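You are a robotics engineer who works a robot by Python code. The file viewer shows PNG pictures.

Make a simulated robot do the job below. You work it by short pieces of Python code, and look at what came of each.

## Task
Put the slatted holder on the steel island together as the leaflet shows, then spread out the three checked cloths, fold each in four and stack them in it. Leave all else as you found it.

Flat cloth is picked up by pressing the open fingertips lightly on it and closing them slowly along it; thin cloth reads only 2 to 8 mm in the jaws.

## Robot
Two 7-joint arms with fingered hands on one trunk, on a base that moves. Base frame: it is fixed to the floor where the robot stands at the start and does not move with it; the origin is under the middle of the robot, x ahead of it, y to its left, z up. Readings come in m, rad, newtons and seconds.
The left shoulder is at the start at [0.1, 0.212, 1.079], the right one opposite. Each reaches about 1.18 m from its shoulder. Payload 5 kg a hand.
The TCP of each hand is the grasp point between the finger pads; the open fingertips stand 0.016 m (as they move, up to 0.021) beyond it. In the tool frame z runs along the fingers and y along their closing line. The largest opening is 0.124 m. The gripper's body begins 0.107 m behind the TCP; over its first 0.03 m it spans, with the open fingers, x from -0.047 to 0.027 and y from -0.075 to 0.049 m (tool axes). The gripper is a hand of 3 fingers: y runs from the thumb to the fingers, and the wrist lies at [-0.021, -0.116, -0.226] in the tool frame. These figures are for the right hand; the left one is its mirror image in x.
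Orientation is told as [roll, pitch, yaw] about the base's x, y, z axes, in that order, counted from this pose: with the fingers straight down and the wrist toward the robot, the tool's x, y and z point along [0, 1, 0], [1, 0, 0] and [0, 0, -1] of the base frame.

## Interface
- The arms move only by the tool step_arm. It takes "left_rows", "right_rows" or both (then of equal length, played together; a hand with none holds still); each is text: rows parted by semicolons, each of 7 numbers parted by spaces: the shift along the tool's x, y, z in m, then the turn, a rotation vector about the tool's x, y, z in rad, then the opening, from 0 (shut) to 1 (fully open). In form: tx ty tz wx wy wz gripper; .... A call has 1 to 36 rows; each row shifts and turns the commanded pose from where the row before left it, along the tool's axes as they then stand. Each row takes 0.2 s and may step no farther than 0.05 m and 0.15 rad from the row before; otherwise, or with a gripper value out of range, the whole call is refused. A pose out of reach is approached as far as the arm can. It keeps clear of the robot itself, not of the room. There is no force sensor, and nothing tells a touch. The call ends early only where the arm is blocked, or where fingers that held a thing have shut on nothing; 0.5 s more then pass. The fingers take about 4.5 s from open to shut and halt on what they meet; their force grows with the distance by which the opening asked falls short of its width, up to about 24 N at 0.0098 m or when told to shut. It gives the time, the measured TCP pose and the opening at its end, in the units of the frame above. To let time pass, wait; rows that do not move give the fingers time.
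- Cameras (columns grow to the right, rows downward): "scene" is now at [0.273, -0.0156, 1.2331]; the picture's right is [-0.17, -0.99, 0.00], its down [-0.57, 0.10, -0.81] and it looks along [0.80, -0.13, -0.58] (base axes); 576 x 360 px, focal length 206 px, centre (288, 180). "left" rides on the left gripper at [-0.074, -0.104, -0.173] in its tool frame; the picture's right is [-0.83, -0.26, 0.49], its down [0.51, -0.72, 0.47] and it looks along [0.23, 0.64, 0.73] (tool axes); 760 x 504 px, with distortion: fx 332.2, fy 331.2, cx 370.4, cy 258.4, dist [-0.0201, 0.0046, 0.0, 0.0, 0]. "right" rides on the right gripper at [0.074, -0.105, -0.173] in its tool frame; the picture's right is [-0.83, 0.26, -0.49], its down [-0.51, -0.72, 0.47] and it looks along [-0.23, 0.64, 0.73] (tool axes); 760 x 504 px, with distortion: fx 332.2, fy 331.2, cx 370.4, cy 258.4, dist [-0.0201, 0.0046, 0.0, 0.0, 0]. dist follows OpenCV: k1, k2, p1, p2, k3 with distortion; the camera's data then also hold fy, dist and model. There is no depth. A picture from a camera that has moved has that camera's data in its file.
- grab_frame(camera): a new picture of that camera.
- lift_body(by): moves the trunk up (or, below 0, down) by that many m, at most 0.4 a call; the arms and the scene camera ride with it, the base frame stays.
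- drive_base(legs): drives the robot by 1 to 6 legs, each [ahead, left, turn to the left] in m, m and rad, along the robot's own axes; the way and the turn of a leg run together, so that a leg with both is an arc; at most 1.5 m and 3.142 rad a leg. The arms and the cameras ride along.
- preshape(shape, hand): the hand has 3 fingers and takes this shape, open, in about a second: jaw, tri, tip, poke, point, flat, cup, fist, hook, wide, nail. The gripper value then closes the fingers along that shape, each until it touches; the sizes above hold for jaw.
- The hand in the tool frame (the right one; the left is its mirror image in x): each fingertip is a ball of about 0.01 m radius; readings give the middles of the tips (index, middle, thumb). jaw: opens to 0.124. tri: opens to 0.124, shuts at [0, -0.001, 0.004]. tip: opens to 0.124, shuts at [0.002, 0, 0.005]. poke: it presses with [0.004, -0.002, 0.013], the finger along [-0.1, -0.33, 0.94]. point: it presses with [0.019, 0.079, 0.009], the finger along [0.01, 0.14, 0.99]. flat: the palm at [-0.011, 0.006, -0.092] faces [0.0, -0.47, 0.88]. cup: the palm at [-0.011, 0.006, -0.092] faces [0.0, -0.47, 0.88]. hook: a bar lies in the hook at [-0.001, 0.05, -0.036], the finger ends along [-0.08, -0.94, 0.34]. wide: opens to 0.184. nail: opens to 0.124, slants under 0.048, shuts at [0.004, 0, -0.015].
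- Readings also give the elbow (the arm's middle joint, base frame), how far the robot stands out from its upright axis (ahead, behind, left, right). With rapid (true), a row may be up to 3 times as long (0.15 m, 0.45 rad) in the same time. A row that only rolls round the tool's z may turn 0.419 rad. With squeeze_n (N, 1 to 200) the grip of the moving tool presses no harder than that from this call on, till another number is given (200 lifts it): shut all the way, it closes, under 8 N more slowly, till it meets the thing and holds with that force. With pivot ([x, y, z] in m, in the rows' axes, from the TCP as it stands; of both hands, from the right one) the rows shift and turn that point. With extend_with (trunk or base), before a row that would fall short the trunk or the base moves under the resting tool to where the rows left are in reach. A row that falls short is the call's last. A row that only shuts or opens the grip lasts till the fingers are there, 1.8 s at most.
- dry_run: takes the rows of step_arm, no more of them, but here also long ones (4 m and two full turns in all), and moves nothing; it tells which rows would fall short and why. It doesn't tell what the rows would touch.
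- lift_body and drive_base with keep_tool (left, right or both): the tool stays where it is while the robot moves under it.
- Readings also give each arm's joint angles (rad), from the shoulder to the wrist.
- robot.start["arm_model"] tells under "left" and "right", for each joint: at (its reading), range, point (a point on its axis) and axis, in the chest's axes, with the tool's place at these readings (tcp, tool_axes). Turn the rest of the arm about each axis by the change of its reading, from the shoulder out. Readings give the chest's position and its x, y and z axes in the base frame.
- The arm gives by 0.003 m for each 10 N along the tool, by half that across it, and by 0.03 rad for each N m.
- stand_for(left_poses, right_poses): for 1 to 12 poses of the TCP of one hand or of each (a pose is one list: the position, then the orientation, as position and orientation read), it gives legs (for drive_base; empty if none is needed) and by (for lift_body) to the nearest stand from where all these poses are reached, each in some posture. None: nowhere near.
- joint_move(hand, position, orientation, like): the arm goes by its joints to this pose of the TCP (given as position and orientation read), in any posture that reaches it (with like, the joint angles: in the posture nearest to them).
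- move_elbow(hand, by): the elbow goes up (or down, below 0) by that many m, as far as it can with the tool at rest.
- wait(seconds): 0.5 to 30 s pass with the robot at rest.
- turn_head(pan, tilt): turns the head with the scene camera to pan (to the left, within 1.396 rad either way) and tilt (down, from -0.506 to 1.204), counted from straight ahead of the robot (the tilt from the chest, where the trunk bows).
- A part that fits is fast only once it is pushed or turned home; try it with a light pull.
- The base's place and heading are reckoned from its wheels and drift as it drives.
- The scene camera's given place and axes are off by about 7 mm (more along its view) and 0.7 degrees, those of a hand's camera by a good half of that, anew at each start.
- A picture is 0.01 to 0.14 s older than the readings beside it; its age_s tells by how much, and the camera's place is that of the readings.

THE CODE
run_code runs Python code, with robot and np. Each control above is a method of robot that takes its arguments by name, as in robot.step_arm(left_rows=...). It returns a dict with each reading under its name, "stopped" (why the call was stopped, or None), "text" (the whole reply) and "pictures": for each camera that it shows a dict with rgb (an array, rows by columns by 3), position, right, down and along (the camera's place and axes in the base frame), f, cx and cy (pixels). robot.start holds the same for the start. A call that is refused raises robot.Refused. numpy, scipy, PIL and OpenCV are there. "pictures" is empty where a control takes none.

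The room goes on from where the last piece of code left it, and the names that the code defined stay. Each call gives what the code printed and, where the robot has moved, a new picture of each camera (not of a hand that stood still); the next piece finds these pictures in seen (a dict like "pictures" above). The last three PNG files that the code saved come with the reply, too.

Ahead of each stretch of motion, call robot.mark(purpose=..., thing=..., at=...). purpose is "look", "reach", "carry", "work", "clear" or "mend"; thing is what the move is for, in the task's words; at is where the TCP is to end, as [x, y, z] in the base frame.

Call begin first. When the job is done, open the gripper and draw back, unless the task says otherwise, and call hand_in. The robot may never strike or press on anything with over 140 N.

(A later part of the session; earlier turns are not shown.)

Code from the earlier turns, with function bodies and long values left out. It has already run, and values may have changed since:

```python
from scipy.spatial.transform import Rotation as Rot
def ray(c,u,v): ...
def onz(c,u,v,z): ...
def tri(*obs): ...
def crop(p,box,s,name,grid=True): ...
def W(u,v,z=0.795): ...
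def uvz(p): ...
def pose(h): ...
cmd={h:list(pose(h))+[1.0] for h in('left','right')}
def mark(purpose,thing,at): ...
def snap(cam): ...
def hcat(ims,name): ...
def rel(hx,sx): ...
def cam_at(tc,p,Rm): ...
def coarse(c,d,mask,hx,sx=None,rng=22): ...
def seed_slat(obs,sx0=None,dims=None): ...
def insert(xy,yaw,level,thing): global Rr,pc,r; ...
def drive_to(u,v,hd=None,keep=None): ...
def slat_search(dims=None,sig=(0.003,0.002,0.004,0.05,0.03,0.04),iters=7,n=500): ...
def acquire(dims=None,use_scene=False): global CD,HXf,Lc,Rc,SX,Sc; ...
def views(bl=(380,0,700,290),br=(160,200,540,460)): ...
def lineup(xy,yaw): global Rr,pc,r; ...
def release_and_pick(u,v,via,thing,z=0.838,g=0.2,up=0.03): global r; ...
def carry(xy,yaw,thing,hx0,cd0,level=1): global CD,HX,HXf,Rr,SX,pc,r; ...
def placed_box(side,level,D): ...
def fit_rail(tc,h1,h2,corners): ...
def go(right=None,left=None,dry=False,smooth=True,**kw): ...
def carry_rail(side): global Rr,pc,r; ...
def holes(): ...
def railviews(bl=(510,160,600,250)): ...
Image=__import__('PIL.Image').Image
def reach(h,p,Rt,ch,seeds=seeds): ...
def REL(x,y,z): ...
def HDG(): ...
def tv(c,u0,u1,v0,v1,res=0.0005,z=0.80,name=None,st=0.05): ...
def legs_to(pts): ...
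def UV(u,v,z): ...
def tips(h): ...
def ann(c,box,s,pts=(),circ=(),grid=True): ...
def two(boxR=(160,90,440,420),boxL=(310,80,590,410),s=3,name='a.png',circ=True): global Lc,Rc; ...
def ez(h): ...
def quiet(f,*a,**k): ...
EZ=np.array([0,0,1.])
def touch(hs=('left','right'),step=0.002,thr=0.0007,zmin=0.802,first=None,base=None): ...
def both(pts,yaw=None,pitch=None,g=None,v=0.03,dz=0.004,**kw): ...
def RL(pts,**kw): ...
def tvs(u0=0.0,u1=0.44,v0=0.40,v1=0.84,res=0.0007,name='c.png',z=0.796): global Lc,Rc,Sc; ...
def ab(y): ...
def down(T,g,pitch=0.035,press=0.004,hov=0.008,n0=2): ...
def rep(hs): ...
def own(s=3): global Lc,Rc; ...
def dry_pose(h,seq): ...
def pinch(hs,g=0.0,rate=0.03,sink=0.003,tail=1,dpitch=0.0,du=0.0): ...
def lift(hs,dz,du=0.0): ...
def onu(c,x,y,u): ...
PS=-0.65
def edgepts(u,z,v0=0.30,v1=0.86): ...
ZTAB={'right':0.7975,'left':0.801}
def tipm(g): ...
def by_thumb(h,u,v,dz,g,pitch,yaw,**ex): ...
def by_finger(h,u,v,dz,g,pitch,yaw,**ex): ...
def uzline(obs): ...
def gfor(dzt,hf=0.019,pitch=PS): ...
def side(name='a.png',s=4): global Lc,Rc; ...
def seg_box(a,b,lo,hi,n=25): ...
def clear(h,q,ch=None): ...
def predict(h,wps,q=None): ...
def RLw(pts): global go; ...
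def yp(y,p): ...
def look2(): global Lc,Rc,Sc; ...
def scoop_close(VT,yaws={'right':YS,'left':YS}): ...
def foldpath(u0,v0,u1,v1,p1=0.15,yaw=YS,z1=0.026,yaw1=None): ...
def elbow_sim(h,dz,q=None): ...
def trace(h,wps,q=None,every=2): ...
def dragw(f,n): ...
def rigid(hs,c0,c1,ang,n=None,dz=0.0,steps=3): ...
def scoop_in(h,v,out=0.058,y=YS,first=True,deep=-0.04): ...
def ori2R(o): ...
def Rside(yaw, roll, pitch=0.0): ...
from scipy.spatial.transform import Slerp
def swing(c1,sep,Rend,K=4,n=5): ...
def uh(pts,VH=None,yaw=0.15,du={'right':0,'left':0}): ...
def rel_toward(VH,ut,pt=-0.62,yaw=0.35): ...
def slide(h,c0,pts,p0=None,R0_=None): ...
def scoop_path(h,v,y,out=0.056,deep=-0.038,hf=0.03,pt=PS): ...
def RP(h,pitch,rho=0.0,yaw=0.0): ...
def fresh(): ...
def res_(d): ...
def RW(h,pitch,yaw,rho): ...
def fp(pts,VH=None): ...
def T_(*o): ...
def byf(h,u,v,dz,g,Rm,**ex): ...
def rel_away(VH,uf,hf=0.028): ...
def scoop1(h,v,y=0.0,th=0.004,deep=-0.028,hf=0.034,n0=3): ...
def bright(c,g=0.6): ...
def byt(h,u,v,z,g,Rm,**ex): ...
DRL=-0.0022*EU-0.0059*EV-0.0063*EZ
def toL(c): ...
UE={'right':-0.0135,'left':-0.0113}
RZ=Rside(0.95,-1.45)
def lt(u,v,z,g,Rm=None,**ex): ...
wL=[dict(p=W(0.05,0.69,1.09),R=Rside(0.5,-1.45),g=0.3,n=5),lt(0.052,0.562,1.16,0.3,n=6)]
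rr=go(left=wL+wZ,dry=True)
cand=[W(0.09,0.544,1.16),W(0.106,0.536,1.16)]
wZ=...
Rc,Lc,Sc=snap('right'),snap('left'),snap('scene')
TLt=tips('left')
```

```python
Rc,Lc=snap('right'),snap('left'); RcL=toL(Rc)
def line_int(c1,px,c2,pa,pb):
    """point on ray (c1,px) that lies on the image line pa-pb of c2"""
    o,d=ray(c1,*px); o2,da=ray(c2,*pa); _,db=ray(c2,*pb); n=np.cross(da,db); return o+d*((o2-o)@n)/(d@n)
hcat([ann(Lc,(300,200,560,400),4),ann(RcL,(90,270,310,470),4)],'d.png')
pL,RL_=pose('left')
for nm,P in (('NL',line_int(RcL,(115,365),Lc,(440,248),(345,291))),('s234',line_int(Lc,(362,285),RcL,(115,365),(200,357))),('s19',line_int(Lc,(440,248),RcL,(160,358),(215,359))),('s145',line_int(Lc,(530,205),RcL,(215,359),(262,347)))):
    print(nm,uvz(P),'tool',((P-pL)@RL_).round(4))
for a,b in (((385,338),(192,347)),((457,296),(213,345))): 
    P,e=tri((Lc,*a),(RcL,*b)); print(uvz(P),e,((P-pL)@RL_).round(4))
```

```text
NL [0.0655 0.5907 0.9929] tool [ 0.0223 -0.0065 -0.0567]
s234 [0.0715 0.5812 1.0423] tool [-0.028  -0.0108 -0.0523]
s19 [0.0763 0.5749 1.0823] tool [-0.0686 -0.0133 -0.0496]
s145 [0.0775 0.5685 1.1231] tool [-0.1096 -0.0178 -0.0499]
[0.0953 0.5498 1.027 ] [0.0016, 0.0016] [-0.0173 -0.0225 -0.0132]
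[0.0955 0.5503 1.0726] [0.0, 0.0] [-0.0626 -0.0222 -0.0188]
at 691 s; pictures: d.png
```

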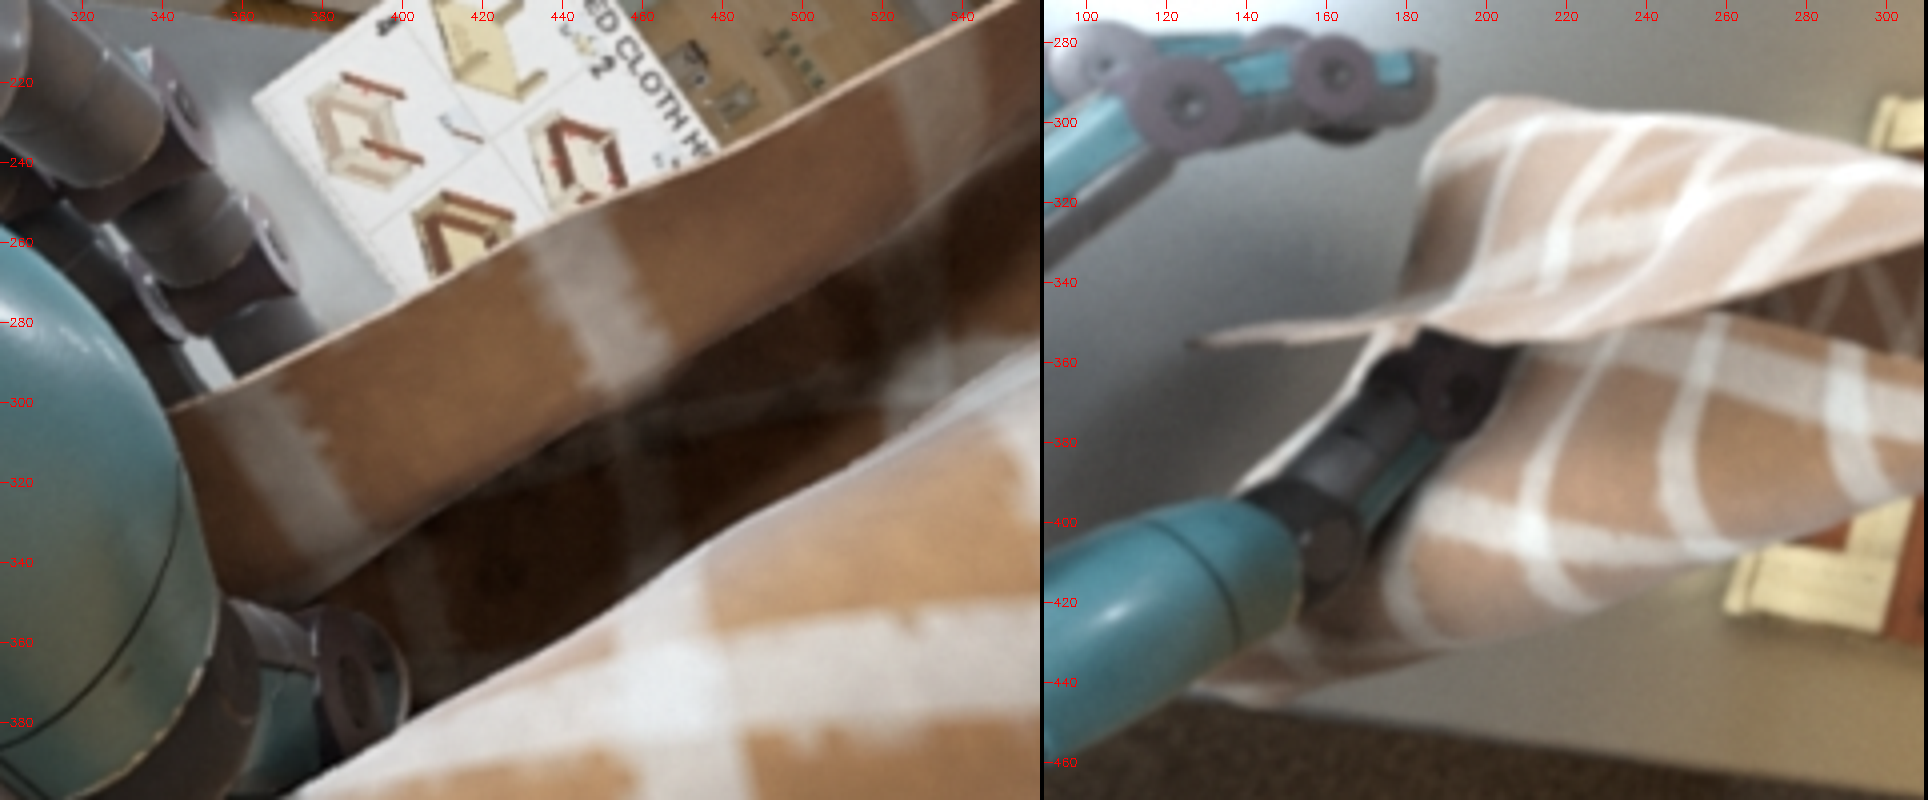

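```python
p0,Rl=cmd['left'][0],cmd['left'][1]
w=[dict(p=p0+Rl@np.array([0,-0.004,-0.022]),g=0.24,n=3),dict(p=p0+Rl@np.array([0,-0.012,-0.029]),g=0.11,n=3),dict(g=0.0,n=1),dict(n=4)]
quiet(go,left=w,smooth=False); rep(['left'])
Rc,Lc,Sc=snap('right'),snap('left'),snap('scene'); TLt=tips('left')
hcat([ann(Lc,(280,200,560,440),4),ann(Rc,(70,250,310,490),4)],'d.png')
```

```text
left uvz [0.0867 0.5678 1.0121] ez 0.0002 open 0.0 [[-0.0098, 0.0052, 0.0062], [0.0152, 0.0019, 0.0043], [-0.0003, -0.0082, 0.004]] [-0.0017 -0.     -0.0022]
at 695 s; pictures: scene, left
```

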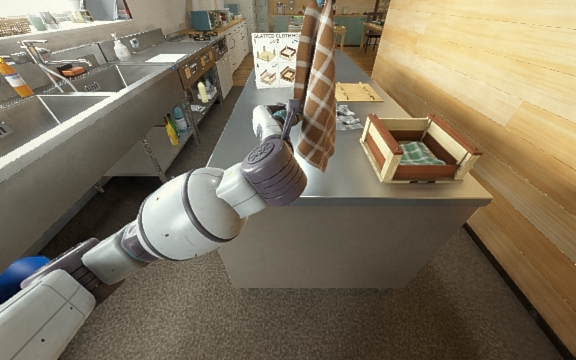

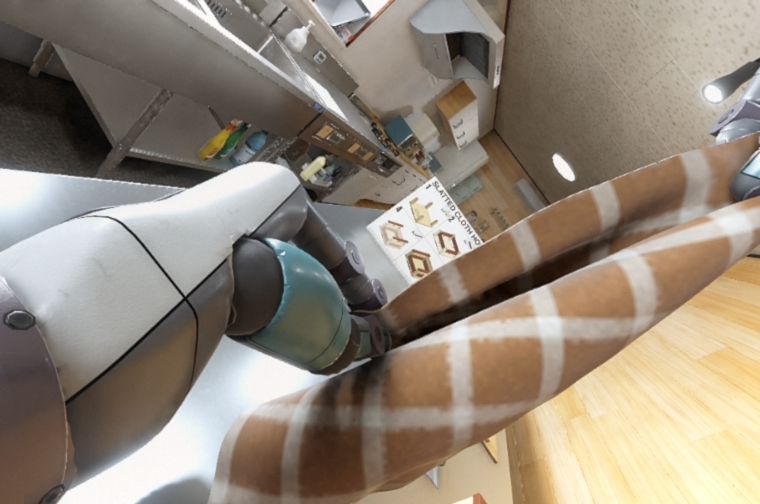

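```python
Rc,Lc=snap('right'),snap('left')
Image.fromarray(np.hstack([ann(Lc,(280,200,560,440),4),ann(Rc,(70,250,310,490),4)])).save('a.png')
```

```text
at 695 s; pictures: none, as the robot has not moved
```

```python
import os
print(os.getcwd(),[(f,os.path.getsize(f)) for f in os.listdir('.') if f.endswith('.png')][:40])
Image.fromarray(ann(Lc,(280,200,560,440),3)).save('b.png')
Image.fromarray(ann(Rc,(70,250,310,490),3)).save('c.png')
```

```text
/workdir/runs/start0 [('table.png', 631010), ('v12.png', 1098259), ('leaf.png', 482881), ('a.png', 1054553), ('v14.png', 1111686), ('v1.png', 1070596), ('c.png', 458807), ('v13.png', 1127424), ('v2.png', 1065643), ('d.png', 1065076), ('e.png', 689629), ('v5.png', 1102141), ('v7.png', 1090702), ('v3.png', 1201244), ('v10.png', 1109985), ('v11.png', 1121355), ('v4.png', 989269), ('v9.png', 1101281), ('v8.png', 1083387), ('v6.png', 1069216), ('v15.png', 1111921), ('b.png', 801356)]
at 695 s; pictures: b.png, c.png
```

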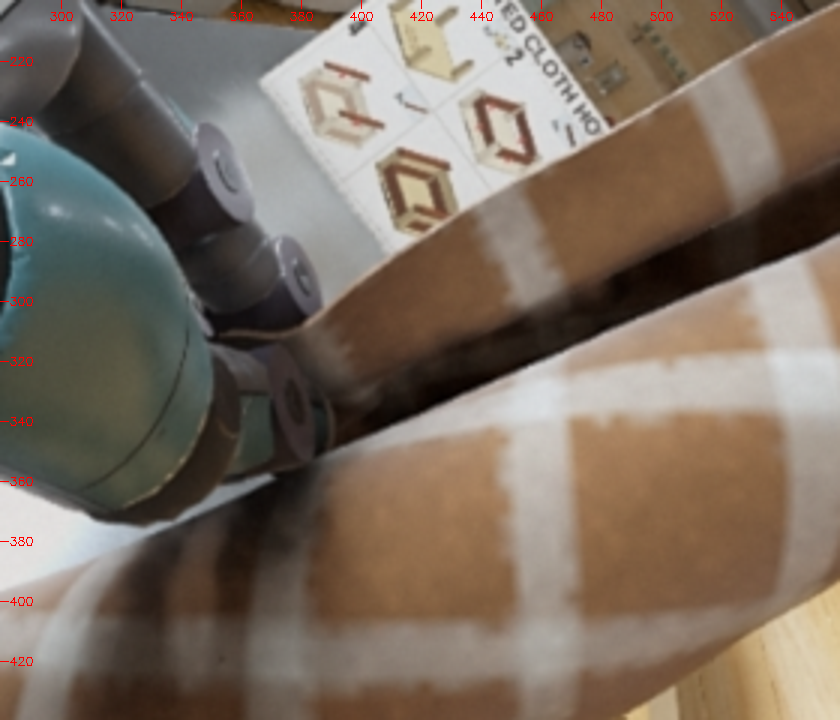

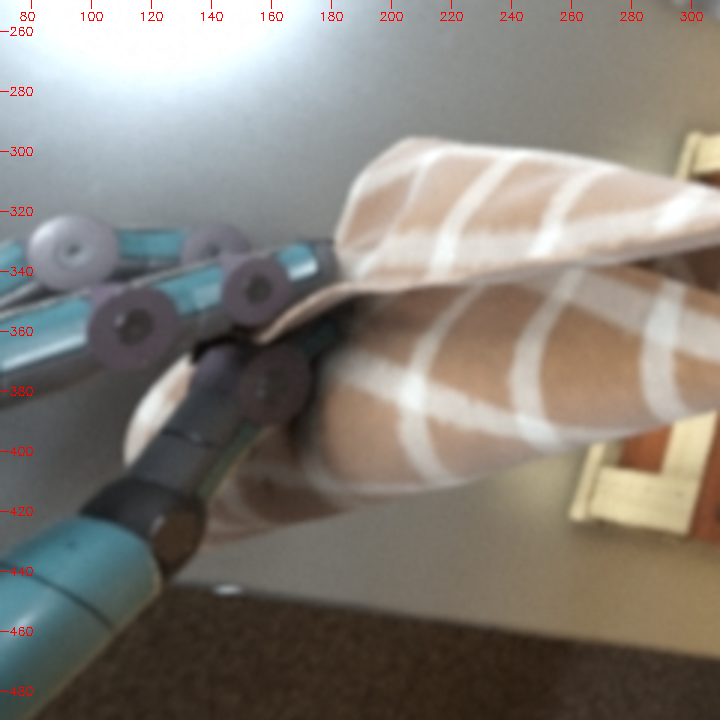

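```python
def swing2(c1,sep,Rend,K=4,n=5):
    pr=uvz(cmd['right'][0]-DRL); pl=uvz(cmd['left'][0]); d0=pl-pr; s0=np.linalg.norm(d0); c0=(pl+pr)/2
    a0=np.arctan2(d0[2],d0[1]); w={'right':[],'left':[]}
    for k in range(1,K+1):
        f=k/K; a=a0*(1-f); s_=s0+(sep-s0)*f; du=d0[0]*(1-f); q=np.sqrt(s_**2-du**2); d=np.array([du,q*np.cos(a),q*np.sin(a)])
        c=c0*(1-f)+np.array(c1)*f; c[2]=(pr[2]*(1-f)+c1[2]*f)+d[2]/2
        for h,sg in(('right',-1),('left',1)):
            Rm=Slerp([0,1],Rot.from_matrix([cmd[h][1],Rend[h]]))(f).as_matrix()
            w[h].append(dict(p=W(*(c+sg*d/2))+(DRL if h=='right' else 0),R=Rm,n=n))
    return w
w=swing2((0.27,0.595,1.19),0.232,{'right':RP('right',-0.45,0.5,0.0),'left':RP('left',-0.45,0.15,0.15)})
for h in w: print(h,[uvz(x['p']).round(3) for x in w[h]])
rr=go(dry=True,**w); predict('left',w['left']); predict('right',w['right'])
if 'every row' in rr['text']:
    mark('work','brown cloth',w['right'][-1]['p'])
    quiet(go,**w); rep(['right','left'])
    Rc,Lc,Sc=snap('right'),snap('left'),snap('scene')
    crop(Sc,(200,0,400,170),5,'a.png')
```

```text
right [array([0.149, 0.496, 1.211]), array([0.189, 0.478, 1.202]), array([0.228, 0.469, 1.193]), array([0.268, 0.473, 1.184])]
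left [array([0.133, 0.616, 1.027]), array([0.179, 0.658, 1.065]), array([0.224, 0.691, 1.122]), array([0.27 , 0.711, 1.19 ])]
20 every row is in reach
left pred clear holder/table [0.32  0.127] end elbow [-0.2045  1.0684  1.1366] q [ 2.3194  0.6876 -1.1778  1.5126  1.0589 -1.0827  0.7298] e 0.0001
right pred clear holder/table [0.253 0.335] end elbow [-0.224   0.0635  1.1514] q [ 2.3818  0.7581 -1.3522  1.5518  1.1701 -0.8202  1.0196] e 0.0000
right uvz [0.2669 0.4755 1.1831] ez -0.0006 open 0.0 [[0.013, 0.0039, 0.005], [-0.0149, 0.0059, 0.0041], [0.001, -0.0069, 0.0021]] [ 0.0009 -0.0001 -0.0016]
left uvz [0.2694 0.7071 1.1897] ez -0.0003 open 0.0 [[-0.0098, 0.0052, 0.0062], [0.0157, 0.0028, 0.005], [-0.0001, -0.0076, 0.0041]] [-0.004  -0.009   0.0006]
at 700 s; pictures: scene, right, left, a.png
```

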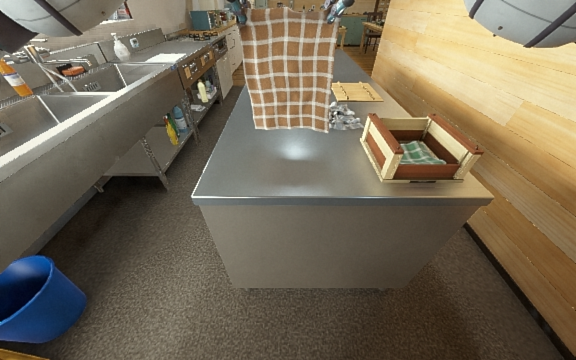

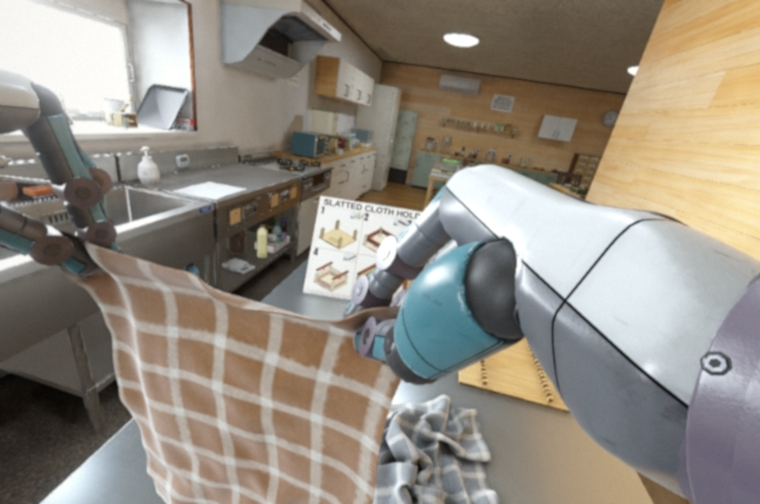

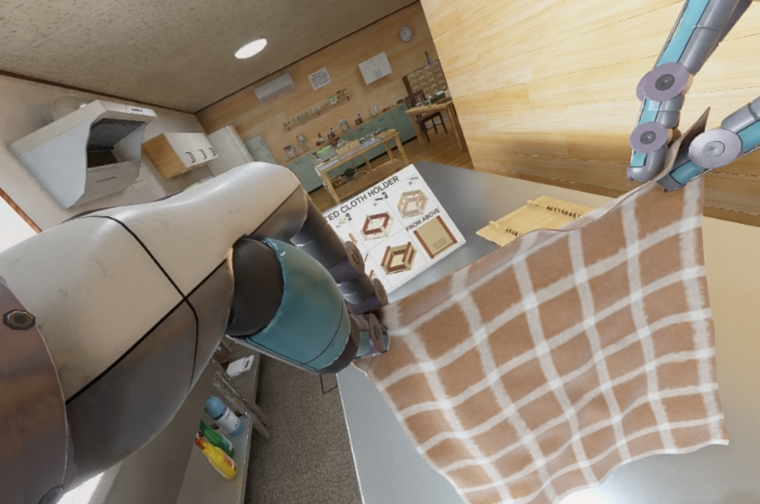

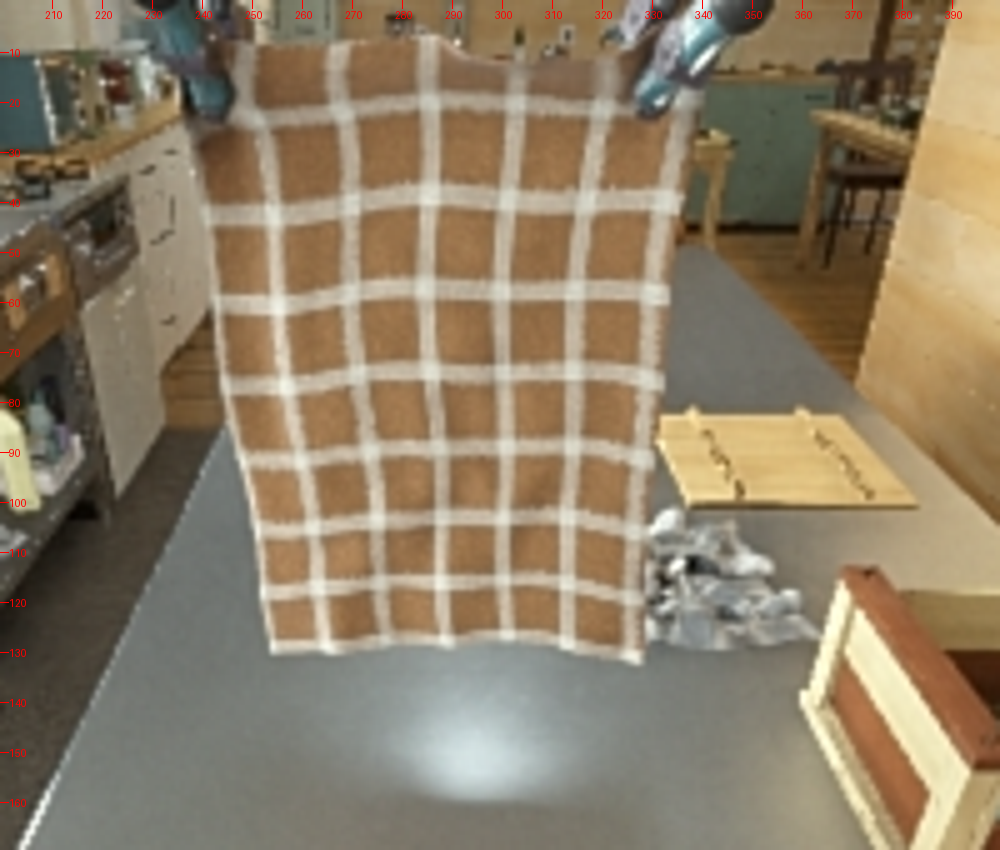

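```python
VH={'right':0.478,'left':0.714}
def fp2(pts,VH,du={'right':0,'left':0}):
    """pts: u,H,pitch,(yawR,yawL),(rhoR,rhoL),n"""
    return {h:[dict(p=W(u+(UE[h]-UE['left'])+du[h],VH[h],ZTAB[h]+H),R=RP(h,pt,rho[i],yaw[i]),n=n) for u,H,pt,yaw,rho,n in pts] for i,h in enumerate(('right','left'))}
w=fp2([(0.325,0.375,-0.5,(0.05,0.15),(0.5,0.15),4),(0.335,0.345,-0.55,(0.1,0.15),(0.45,0.12),3),(0.30,0.305,-0.6,(0.15,0.15),(0.42,0.1),3),(0.16,0.17,-0.65,(0.3,0.2),(0.3,0.05),8),(0.04,0.06,-0.65,(0.42,0.25),(0.15,0.0),7),(-0.008,0.021,-0.62,(0.48,0.28),(0.1,0.0),5)],VH)
rr=go(dry=True,**w); predict('left',w['left']); predict('right',w['right'])
if 'every row' in rr['text']:
    mark('work','brown cloth',w['right'][-1]['p'])
    quiet(go,**w); rep(['right','left'])
    Rc,Lc,Sc=snap('right'),snap('left'),snap('scene')
    hcat([tv(Sc,-0.08,0.42,0.40,0.80,0.0007,z=0.801)],'a.png')
    hcat([ann(Rc,(0,100,480,420),2),ann(Lc,(280,100,760,420),2)],'b.png')
```

```text
30 every row is in reach
left pred clear holder/table [0.45  0.145] end elbow [-0.3885  1.2057  0.9514] q [ 1.6115  1.1217 -1.3057  2.4115 -0.0107 -1.0036  1.369 ] e 0.0000
right pred clear holder/table [0.083 0.122] end elbow [-0.3937 -0.0554  0.9572] q [ 1.6109  1.1468 -1.2952  2.3351  0.1037 -0.6472  1.2947] e 0.0000
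right uvz [-0.0117  0.481   0.8173] ez 0.0013 open 0.0 [[0.0129, 0.0047, 0.0052], [-0.0149, 0.0059, 0.0041], [-0.0004, -0.0066, 0.0011]] [-0.0045  0.0045 -0.0054]
left uvz [-0.0078  0.7101  0.8231] ez 0.0011 open 0.0 [[-0.0098, 0.0052, 0.0062], [0.0157, 0.0028, 0.005], [-0.0001, -0.0076, 0.0041]] [-0.005  -0.0055  0.0049]
at 710 s; pictures: scene, right, left, a.png, b.png
```

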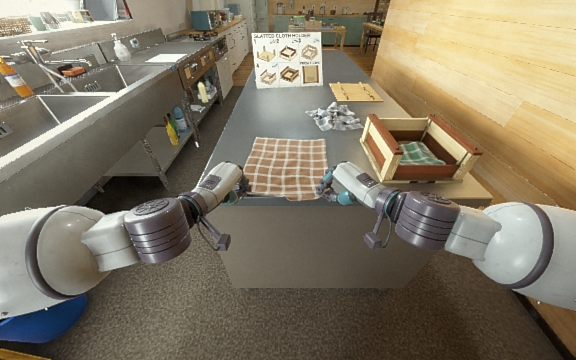

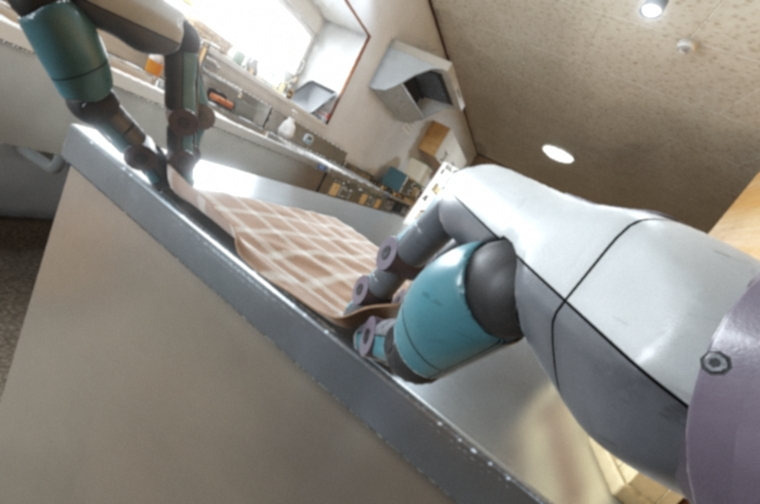

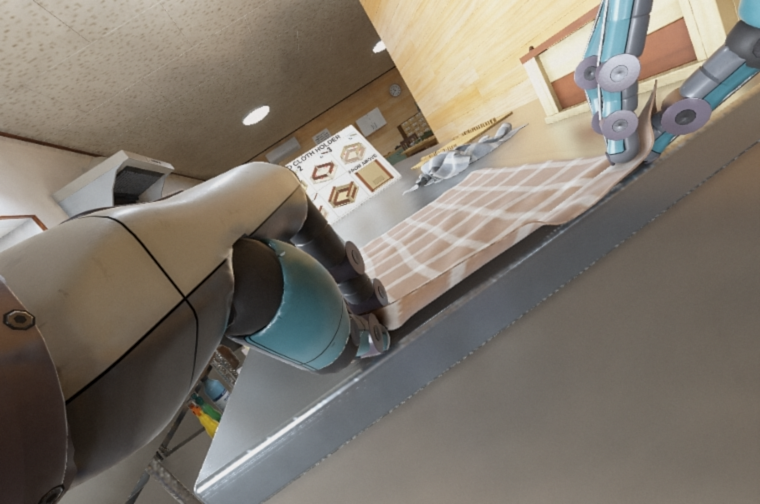

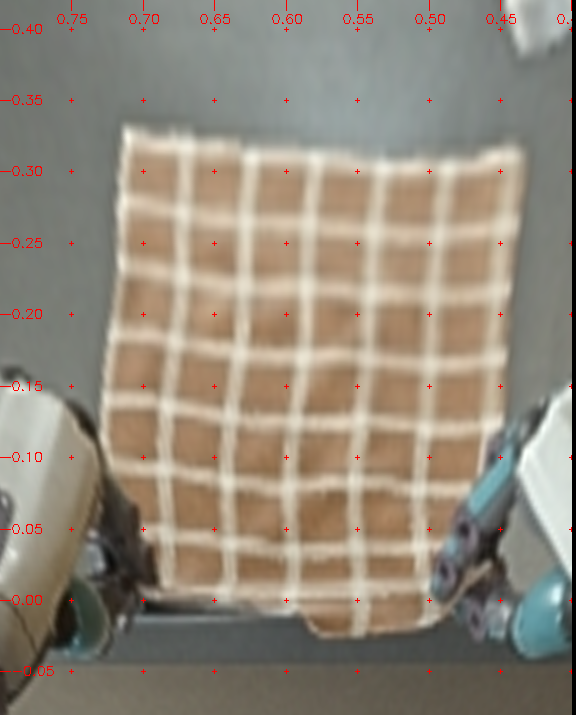

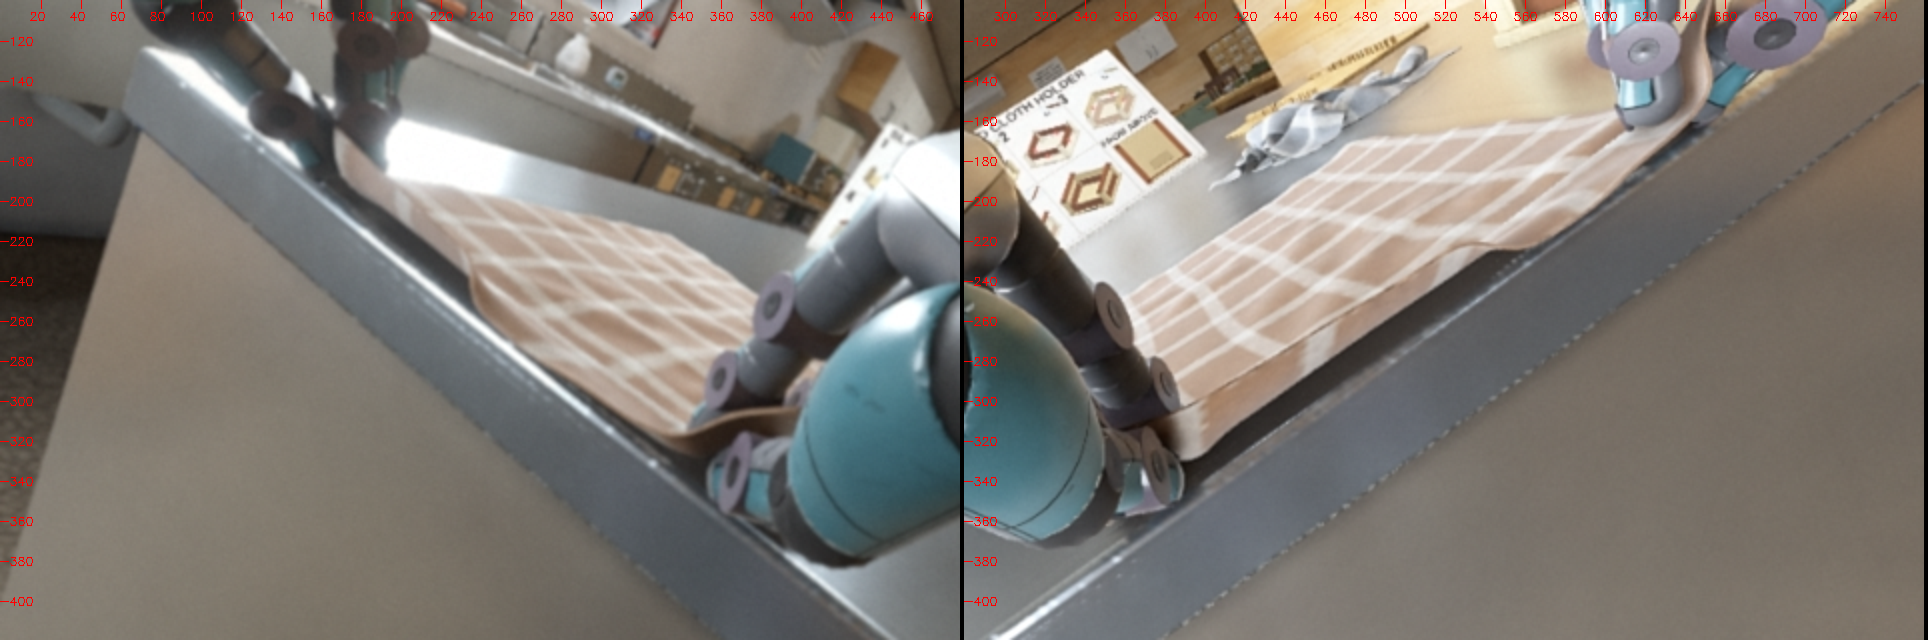

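```python
VT={'right':0.481,'left':0.717}
w={}
for h in VT:
    ue=UE[h]; y0=0.44 if h=='right' else 0.3
    w[h]=[dict(p=cmd[h][0]+0.002*EZ,g=0.15,n=1),dict(n=2),by_thumb(h,ue-0.014,VT[h],0.005,0.3,PS,y0,n=3),by_thumb(h,ue-0.0155,VT[h],-0.024,gfor(-0.024,0.033),PS,0.35,n=4),dict(n=3)]
mark('clear','brown cloth',w['right'][-2]['p'])
quiet(go,smooth=False,**w); rep(VT)
Rc,Lc,Sc=snap('right'),snap('left'),snap('scene')
hcat([tv(Sc,-0.08,0.42,0.40,0.80,0.0007,z=0.801)],'a.png')
hcat([ann(Rc,(0,100,480,450),2),ann(Lc,(280,100,760,450),2)],'b.png')
```

```text
right uvz [0.0066 0.4928 0.8009] ez -0.0019 open 0.0758 [[0.0092, 0.0474, 0.0045], [-0.0168, 0.0488, 0.0056], [-0.0005, -0.0501, 0.0028]] [ 0.004   0.0006 -0.0008]
left uvz [0.0105 0.704  0.8076] ez -0.0012 open 0.0765 [[-0.0091, 0.0476, 0.0049], [0.016, 0.0479, 0.0049], [0.0, -0.0506, 0.0034]] [-0.004  -0.0002 -0.0024]
at 714 s; pictures: scene, right, left, a.png, b.png
```

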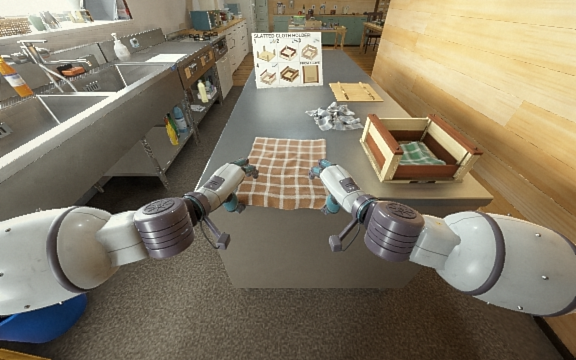

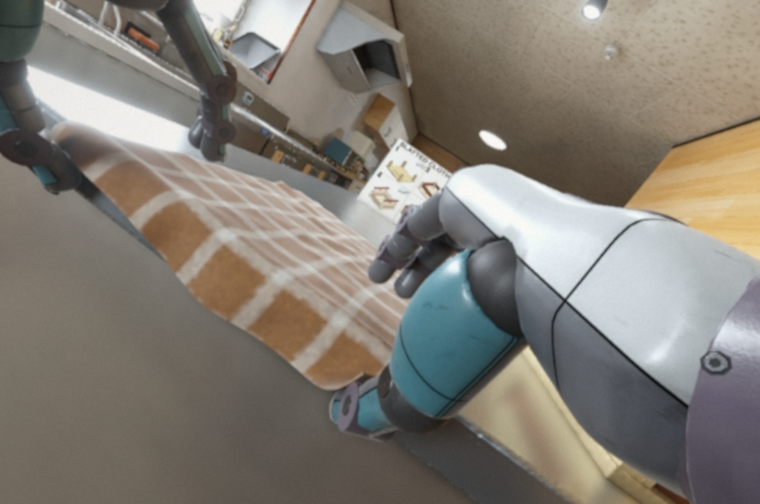

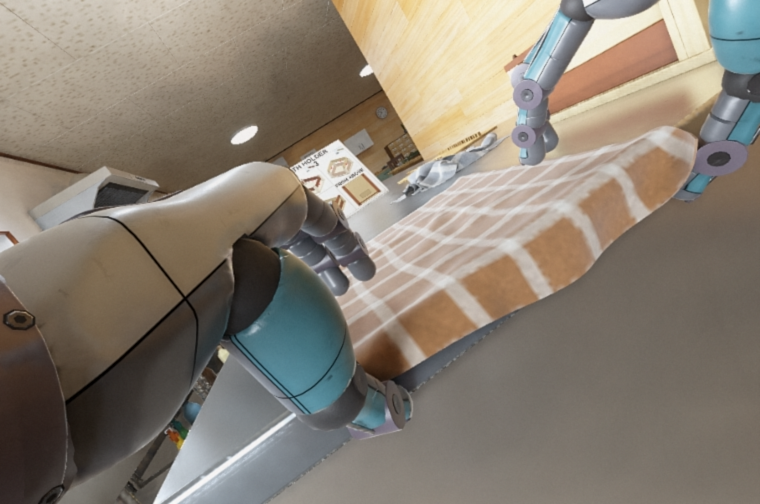

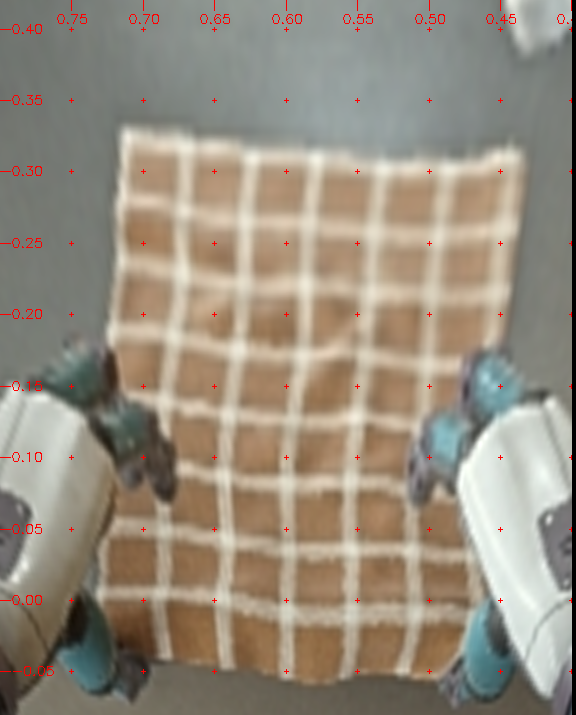

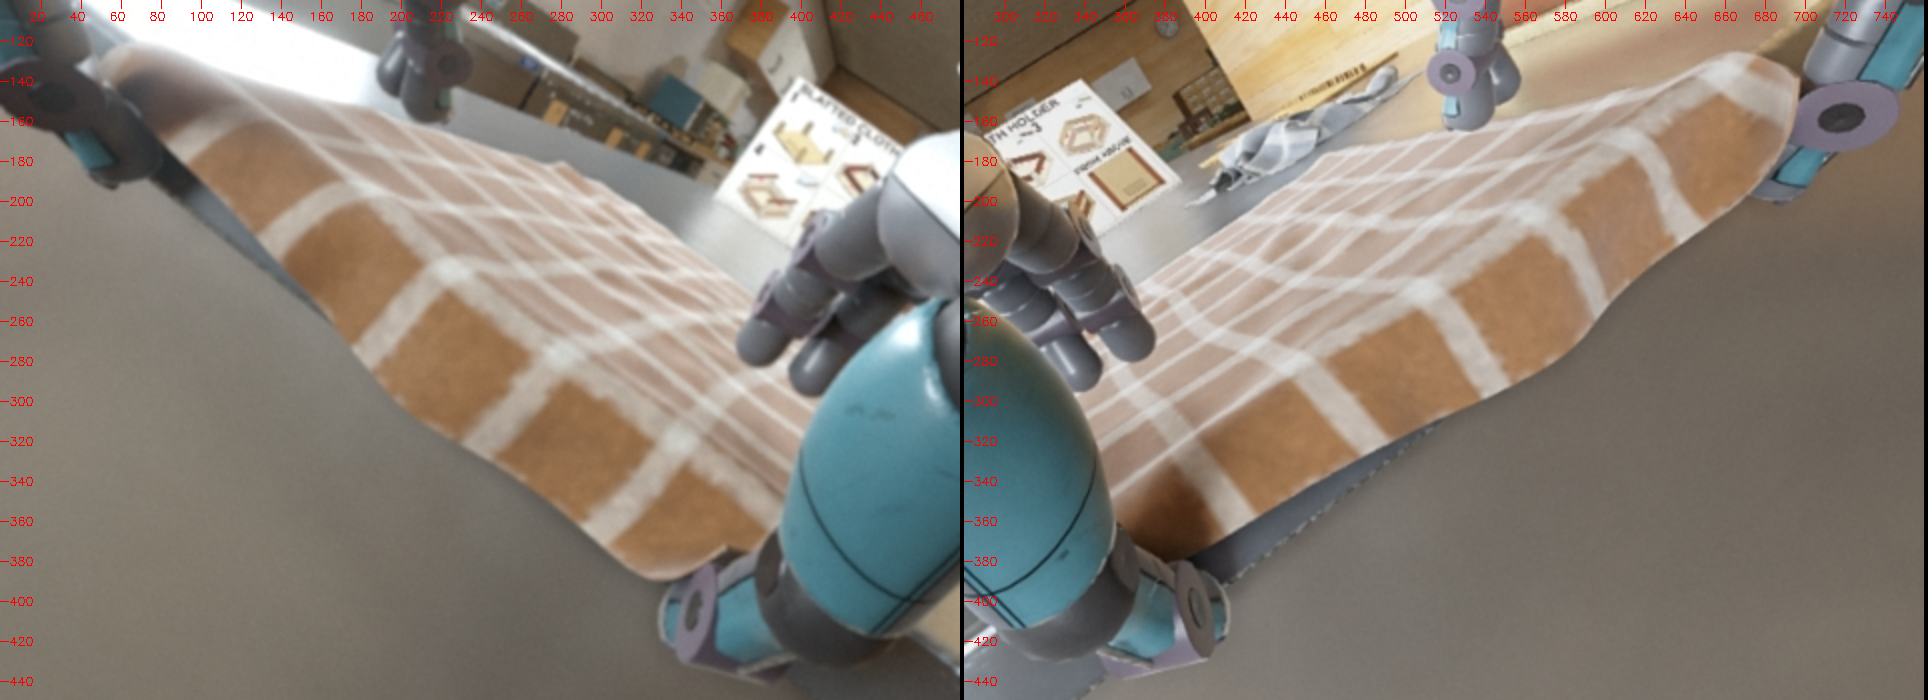

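```python
hcat([ann(Rc,(0,110,120,230),6),ann(Lc,(320,320,440,440),6)],'a.png')
print(uvz(onz(Sc,255,137,0.801)),uvz(onz(Sc,326,139.5,0.801)))
print([onu(Rc,x,y,-0.0135).round(4) for x,y in ((490,443),(440,478))],[onu(Lc,x,y,-0.0113).round(4) for x,y in ((250,436),(290,468))])
```

```text
[0.326  0.7157 0.801 ] [0.3072 0.4287 0.801 ]
[array([-0.0135,  0.4042,  0.7938]), array([-0.0135,  0.4118,  0.7577])] [array([-0.0113,  0.7893,  0.8046]), array([-0.0113,  0.7845,  0.7746])]
at 714 s; pictures: a.png
```

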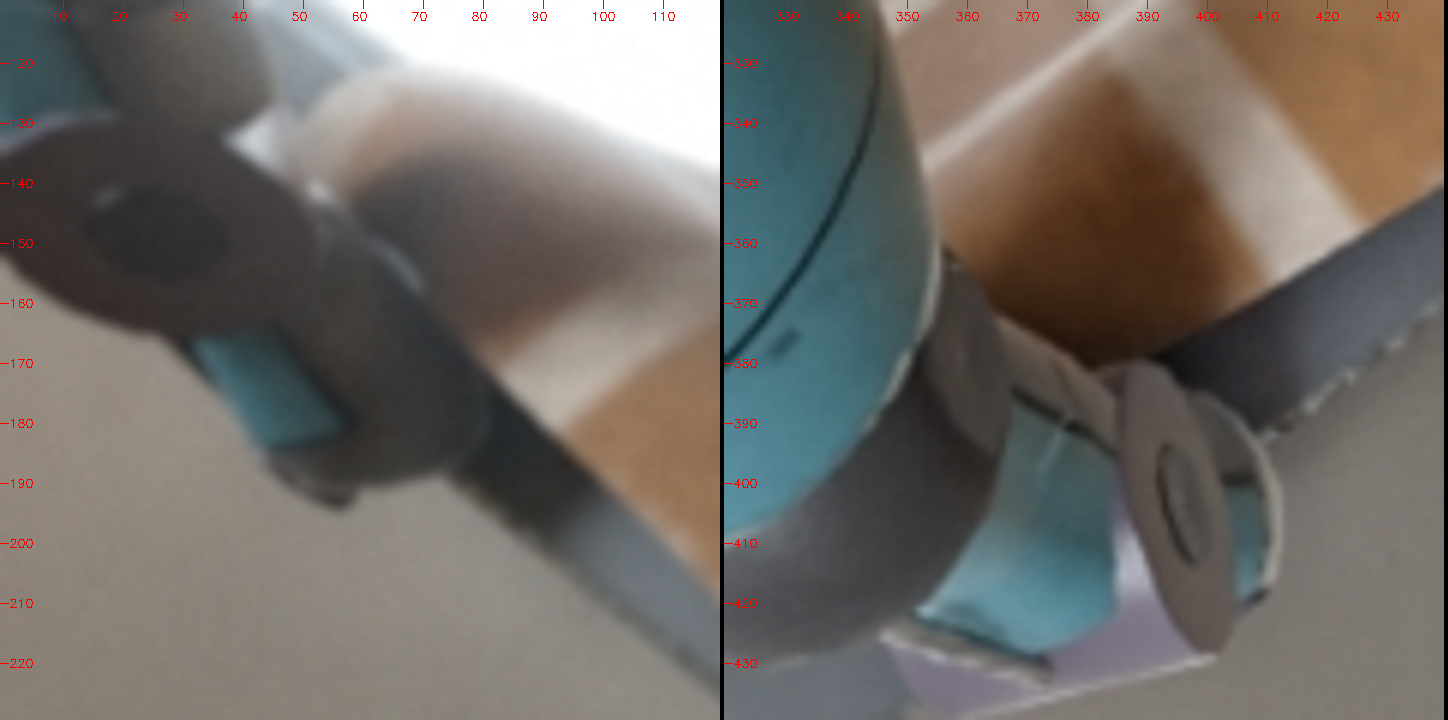

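```python
print(T_((toL(Rc),88,179),(Lc,418,362)),uvz(tips('left')[2]))
edgeL=[W(UE['left'],v,z) for v in np.arange(0.6,0.86,0.01) for z in (ZTAB['left'],ZTAB['left']-0.033)]
edgeR=[W(UE['right'],v,z) for v in np.arange(0.3,0.5,0.01) for z in (ZTAB['right'],ZTAB['right']-0.033)]
hcat([ann(Lc,(180,390,340,504),5,edgeL),ann(Rc,(400,390,560,504),5,edgeR)],'a.png')
```

```text
(array([-0.0288,  0.6912,  0.7891]), [0.0002, 0.0002]) [-0.0253  0.7169  0.7741]
at 714 s; pictures: a.png
```

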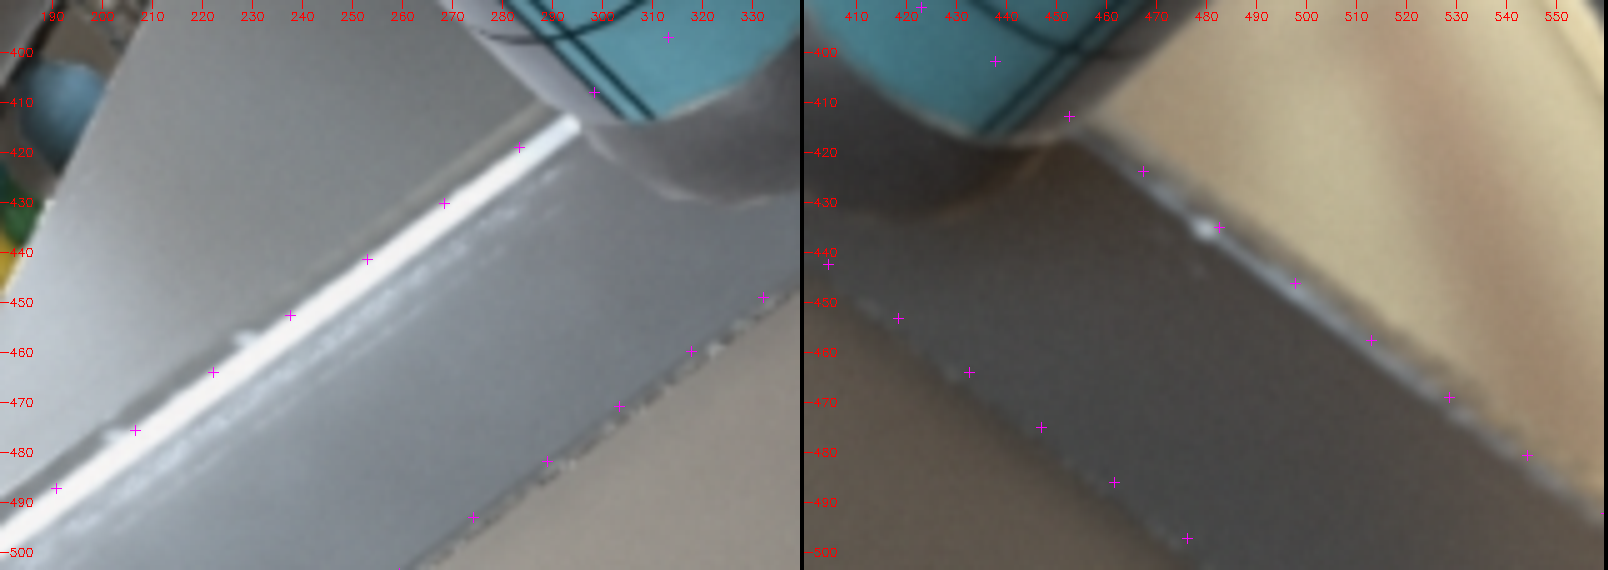

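```python
w=scoop_close(VT)
for h in w: w[h][0]['n']=5
mark('reach','brown cloth',w['right'][-2]['p'])
quiet(go,smooth=False,**w); rep(VT)
Rc,Lc,Sc=snap('right'),snap('left'),snap('scene')
hcat([tv(Sc,-0.08,0.42,0.40,0.80,0.0007,z=0.801)],'a.png')
hcat([ann(Rc,(60,100,440,400),2),ann(Lc,(320,60,760,400),2)],'b.png')
```

```text
right uvz [-0.0214  0.4827  0.8073] ez 0.0003 open 0.0077 [[0.0082, 0.0091, 0.0044], [-0.0163, 0.0119, 0.004], [0.0014, -0.0089, 0.0019]] [-0.002  -0.0019 -0.0051]
left uvz [-0.0168  0.7147  0.8128] ez -0.0002 open 0.0076 [[-0.0092, 0.0109, 0.0045], [0.0156, 0.0086, 0.0032], [-0.0008, -0.0072, 0.0012]] [-0.003  0.005 -0.   ]
at 718 s; pictures: scene, right, left, a.png, b.png
```

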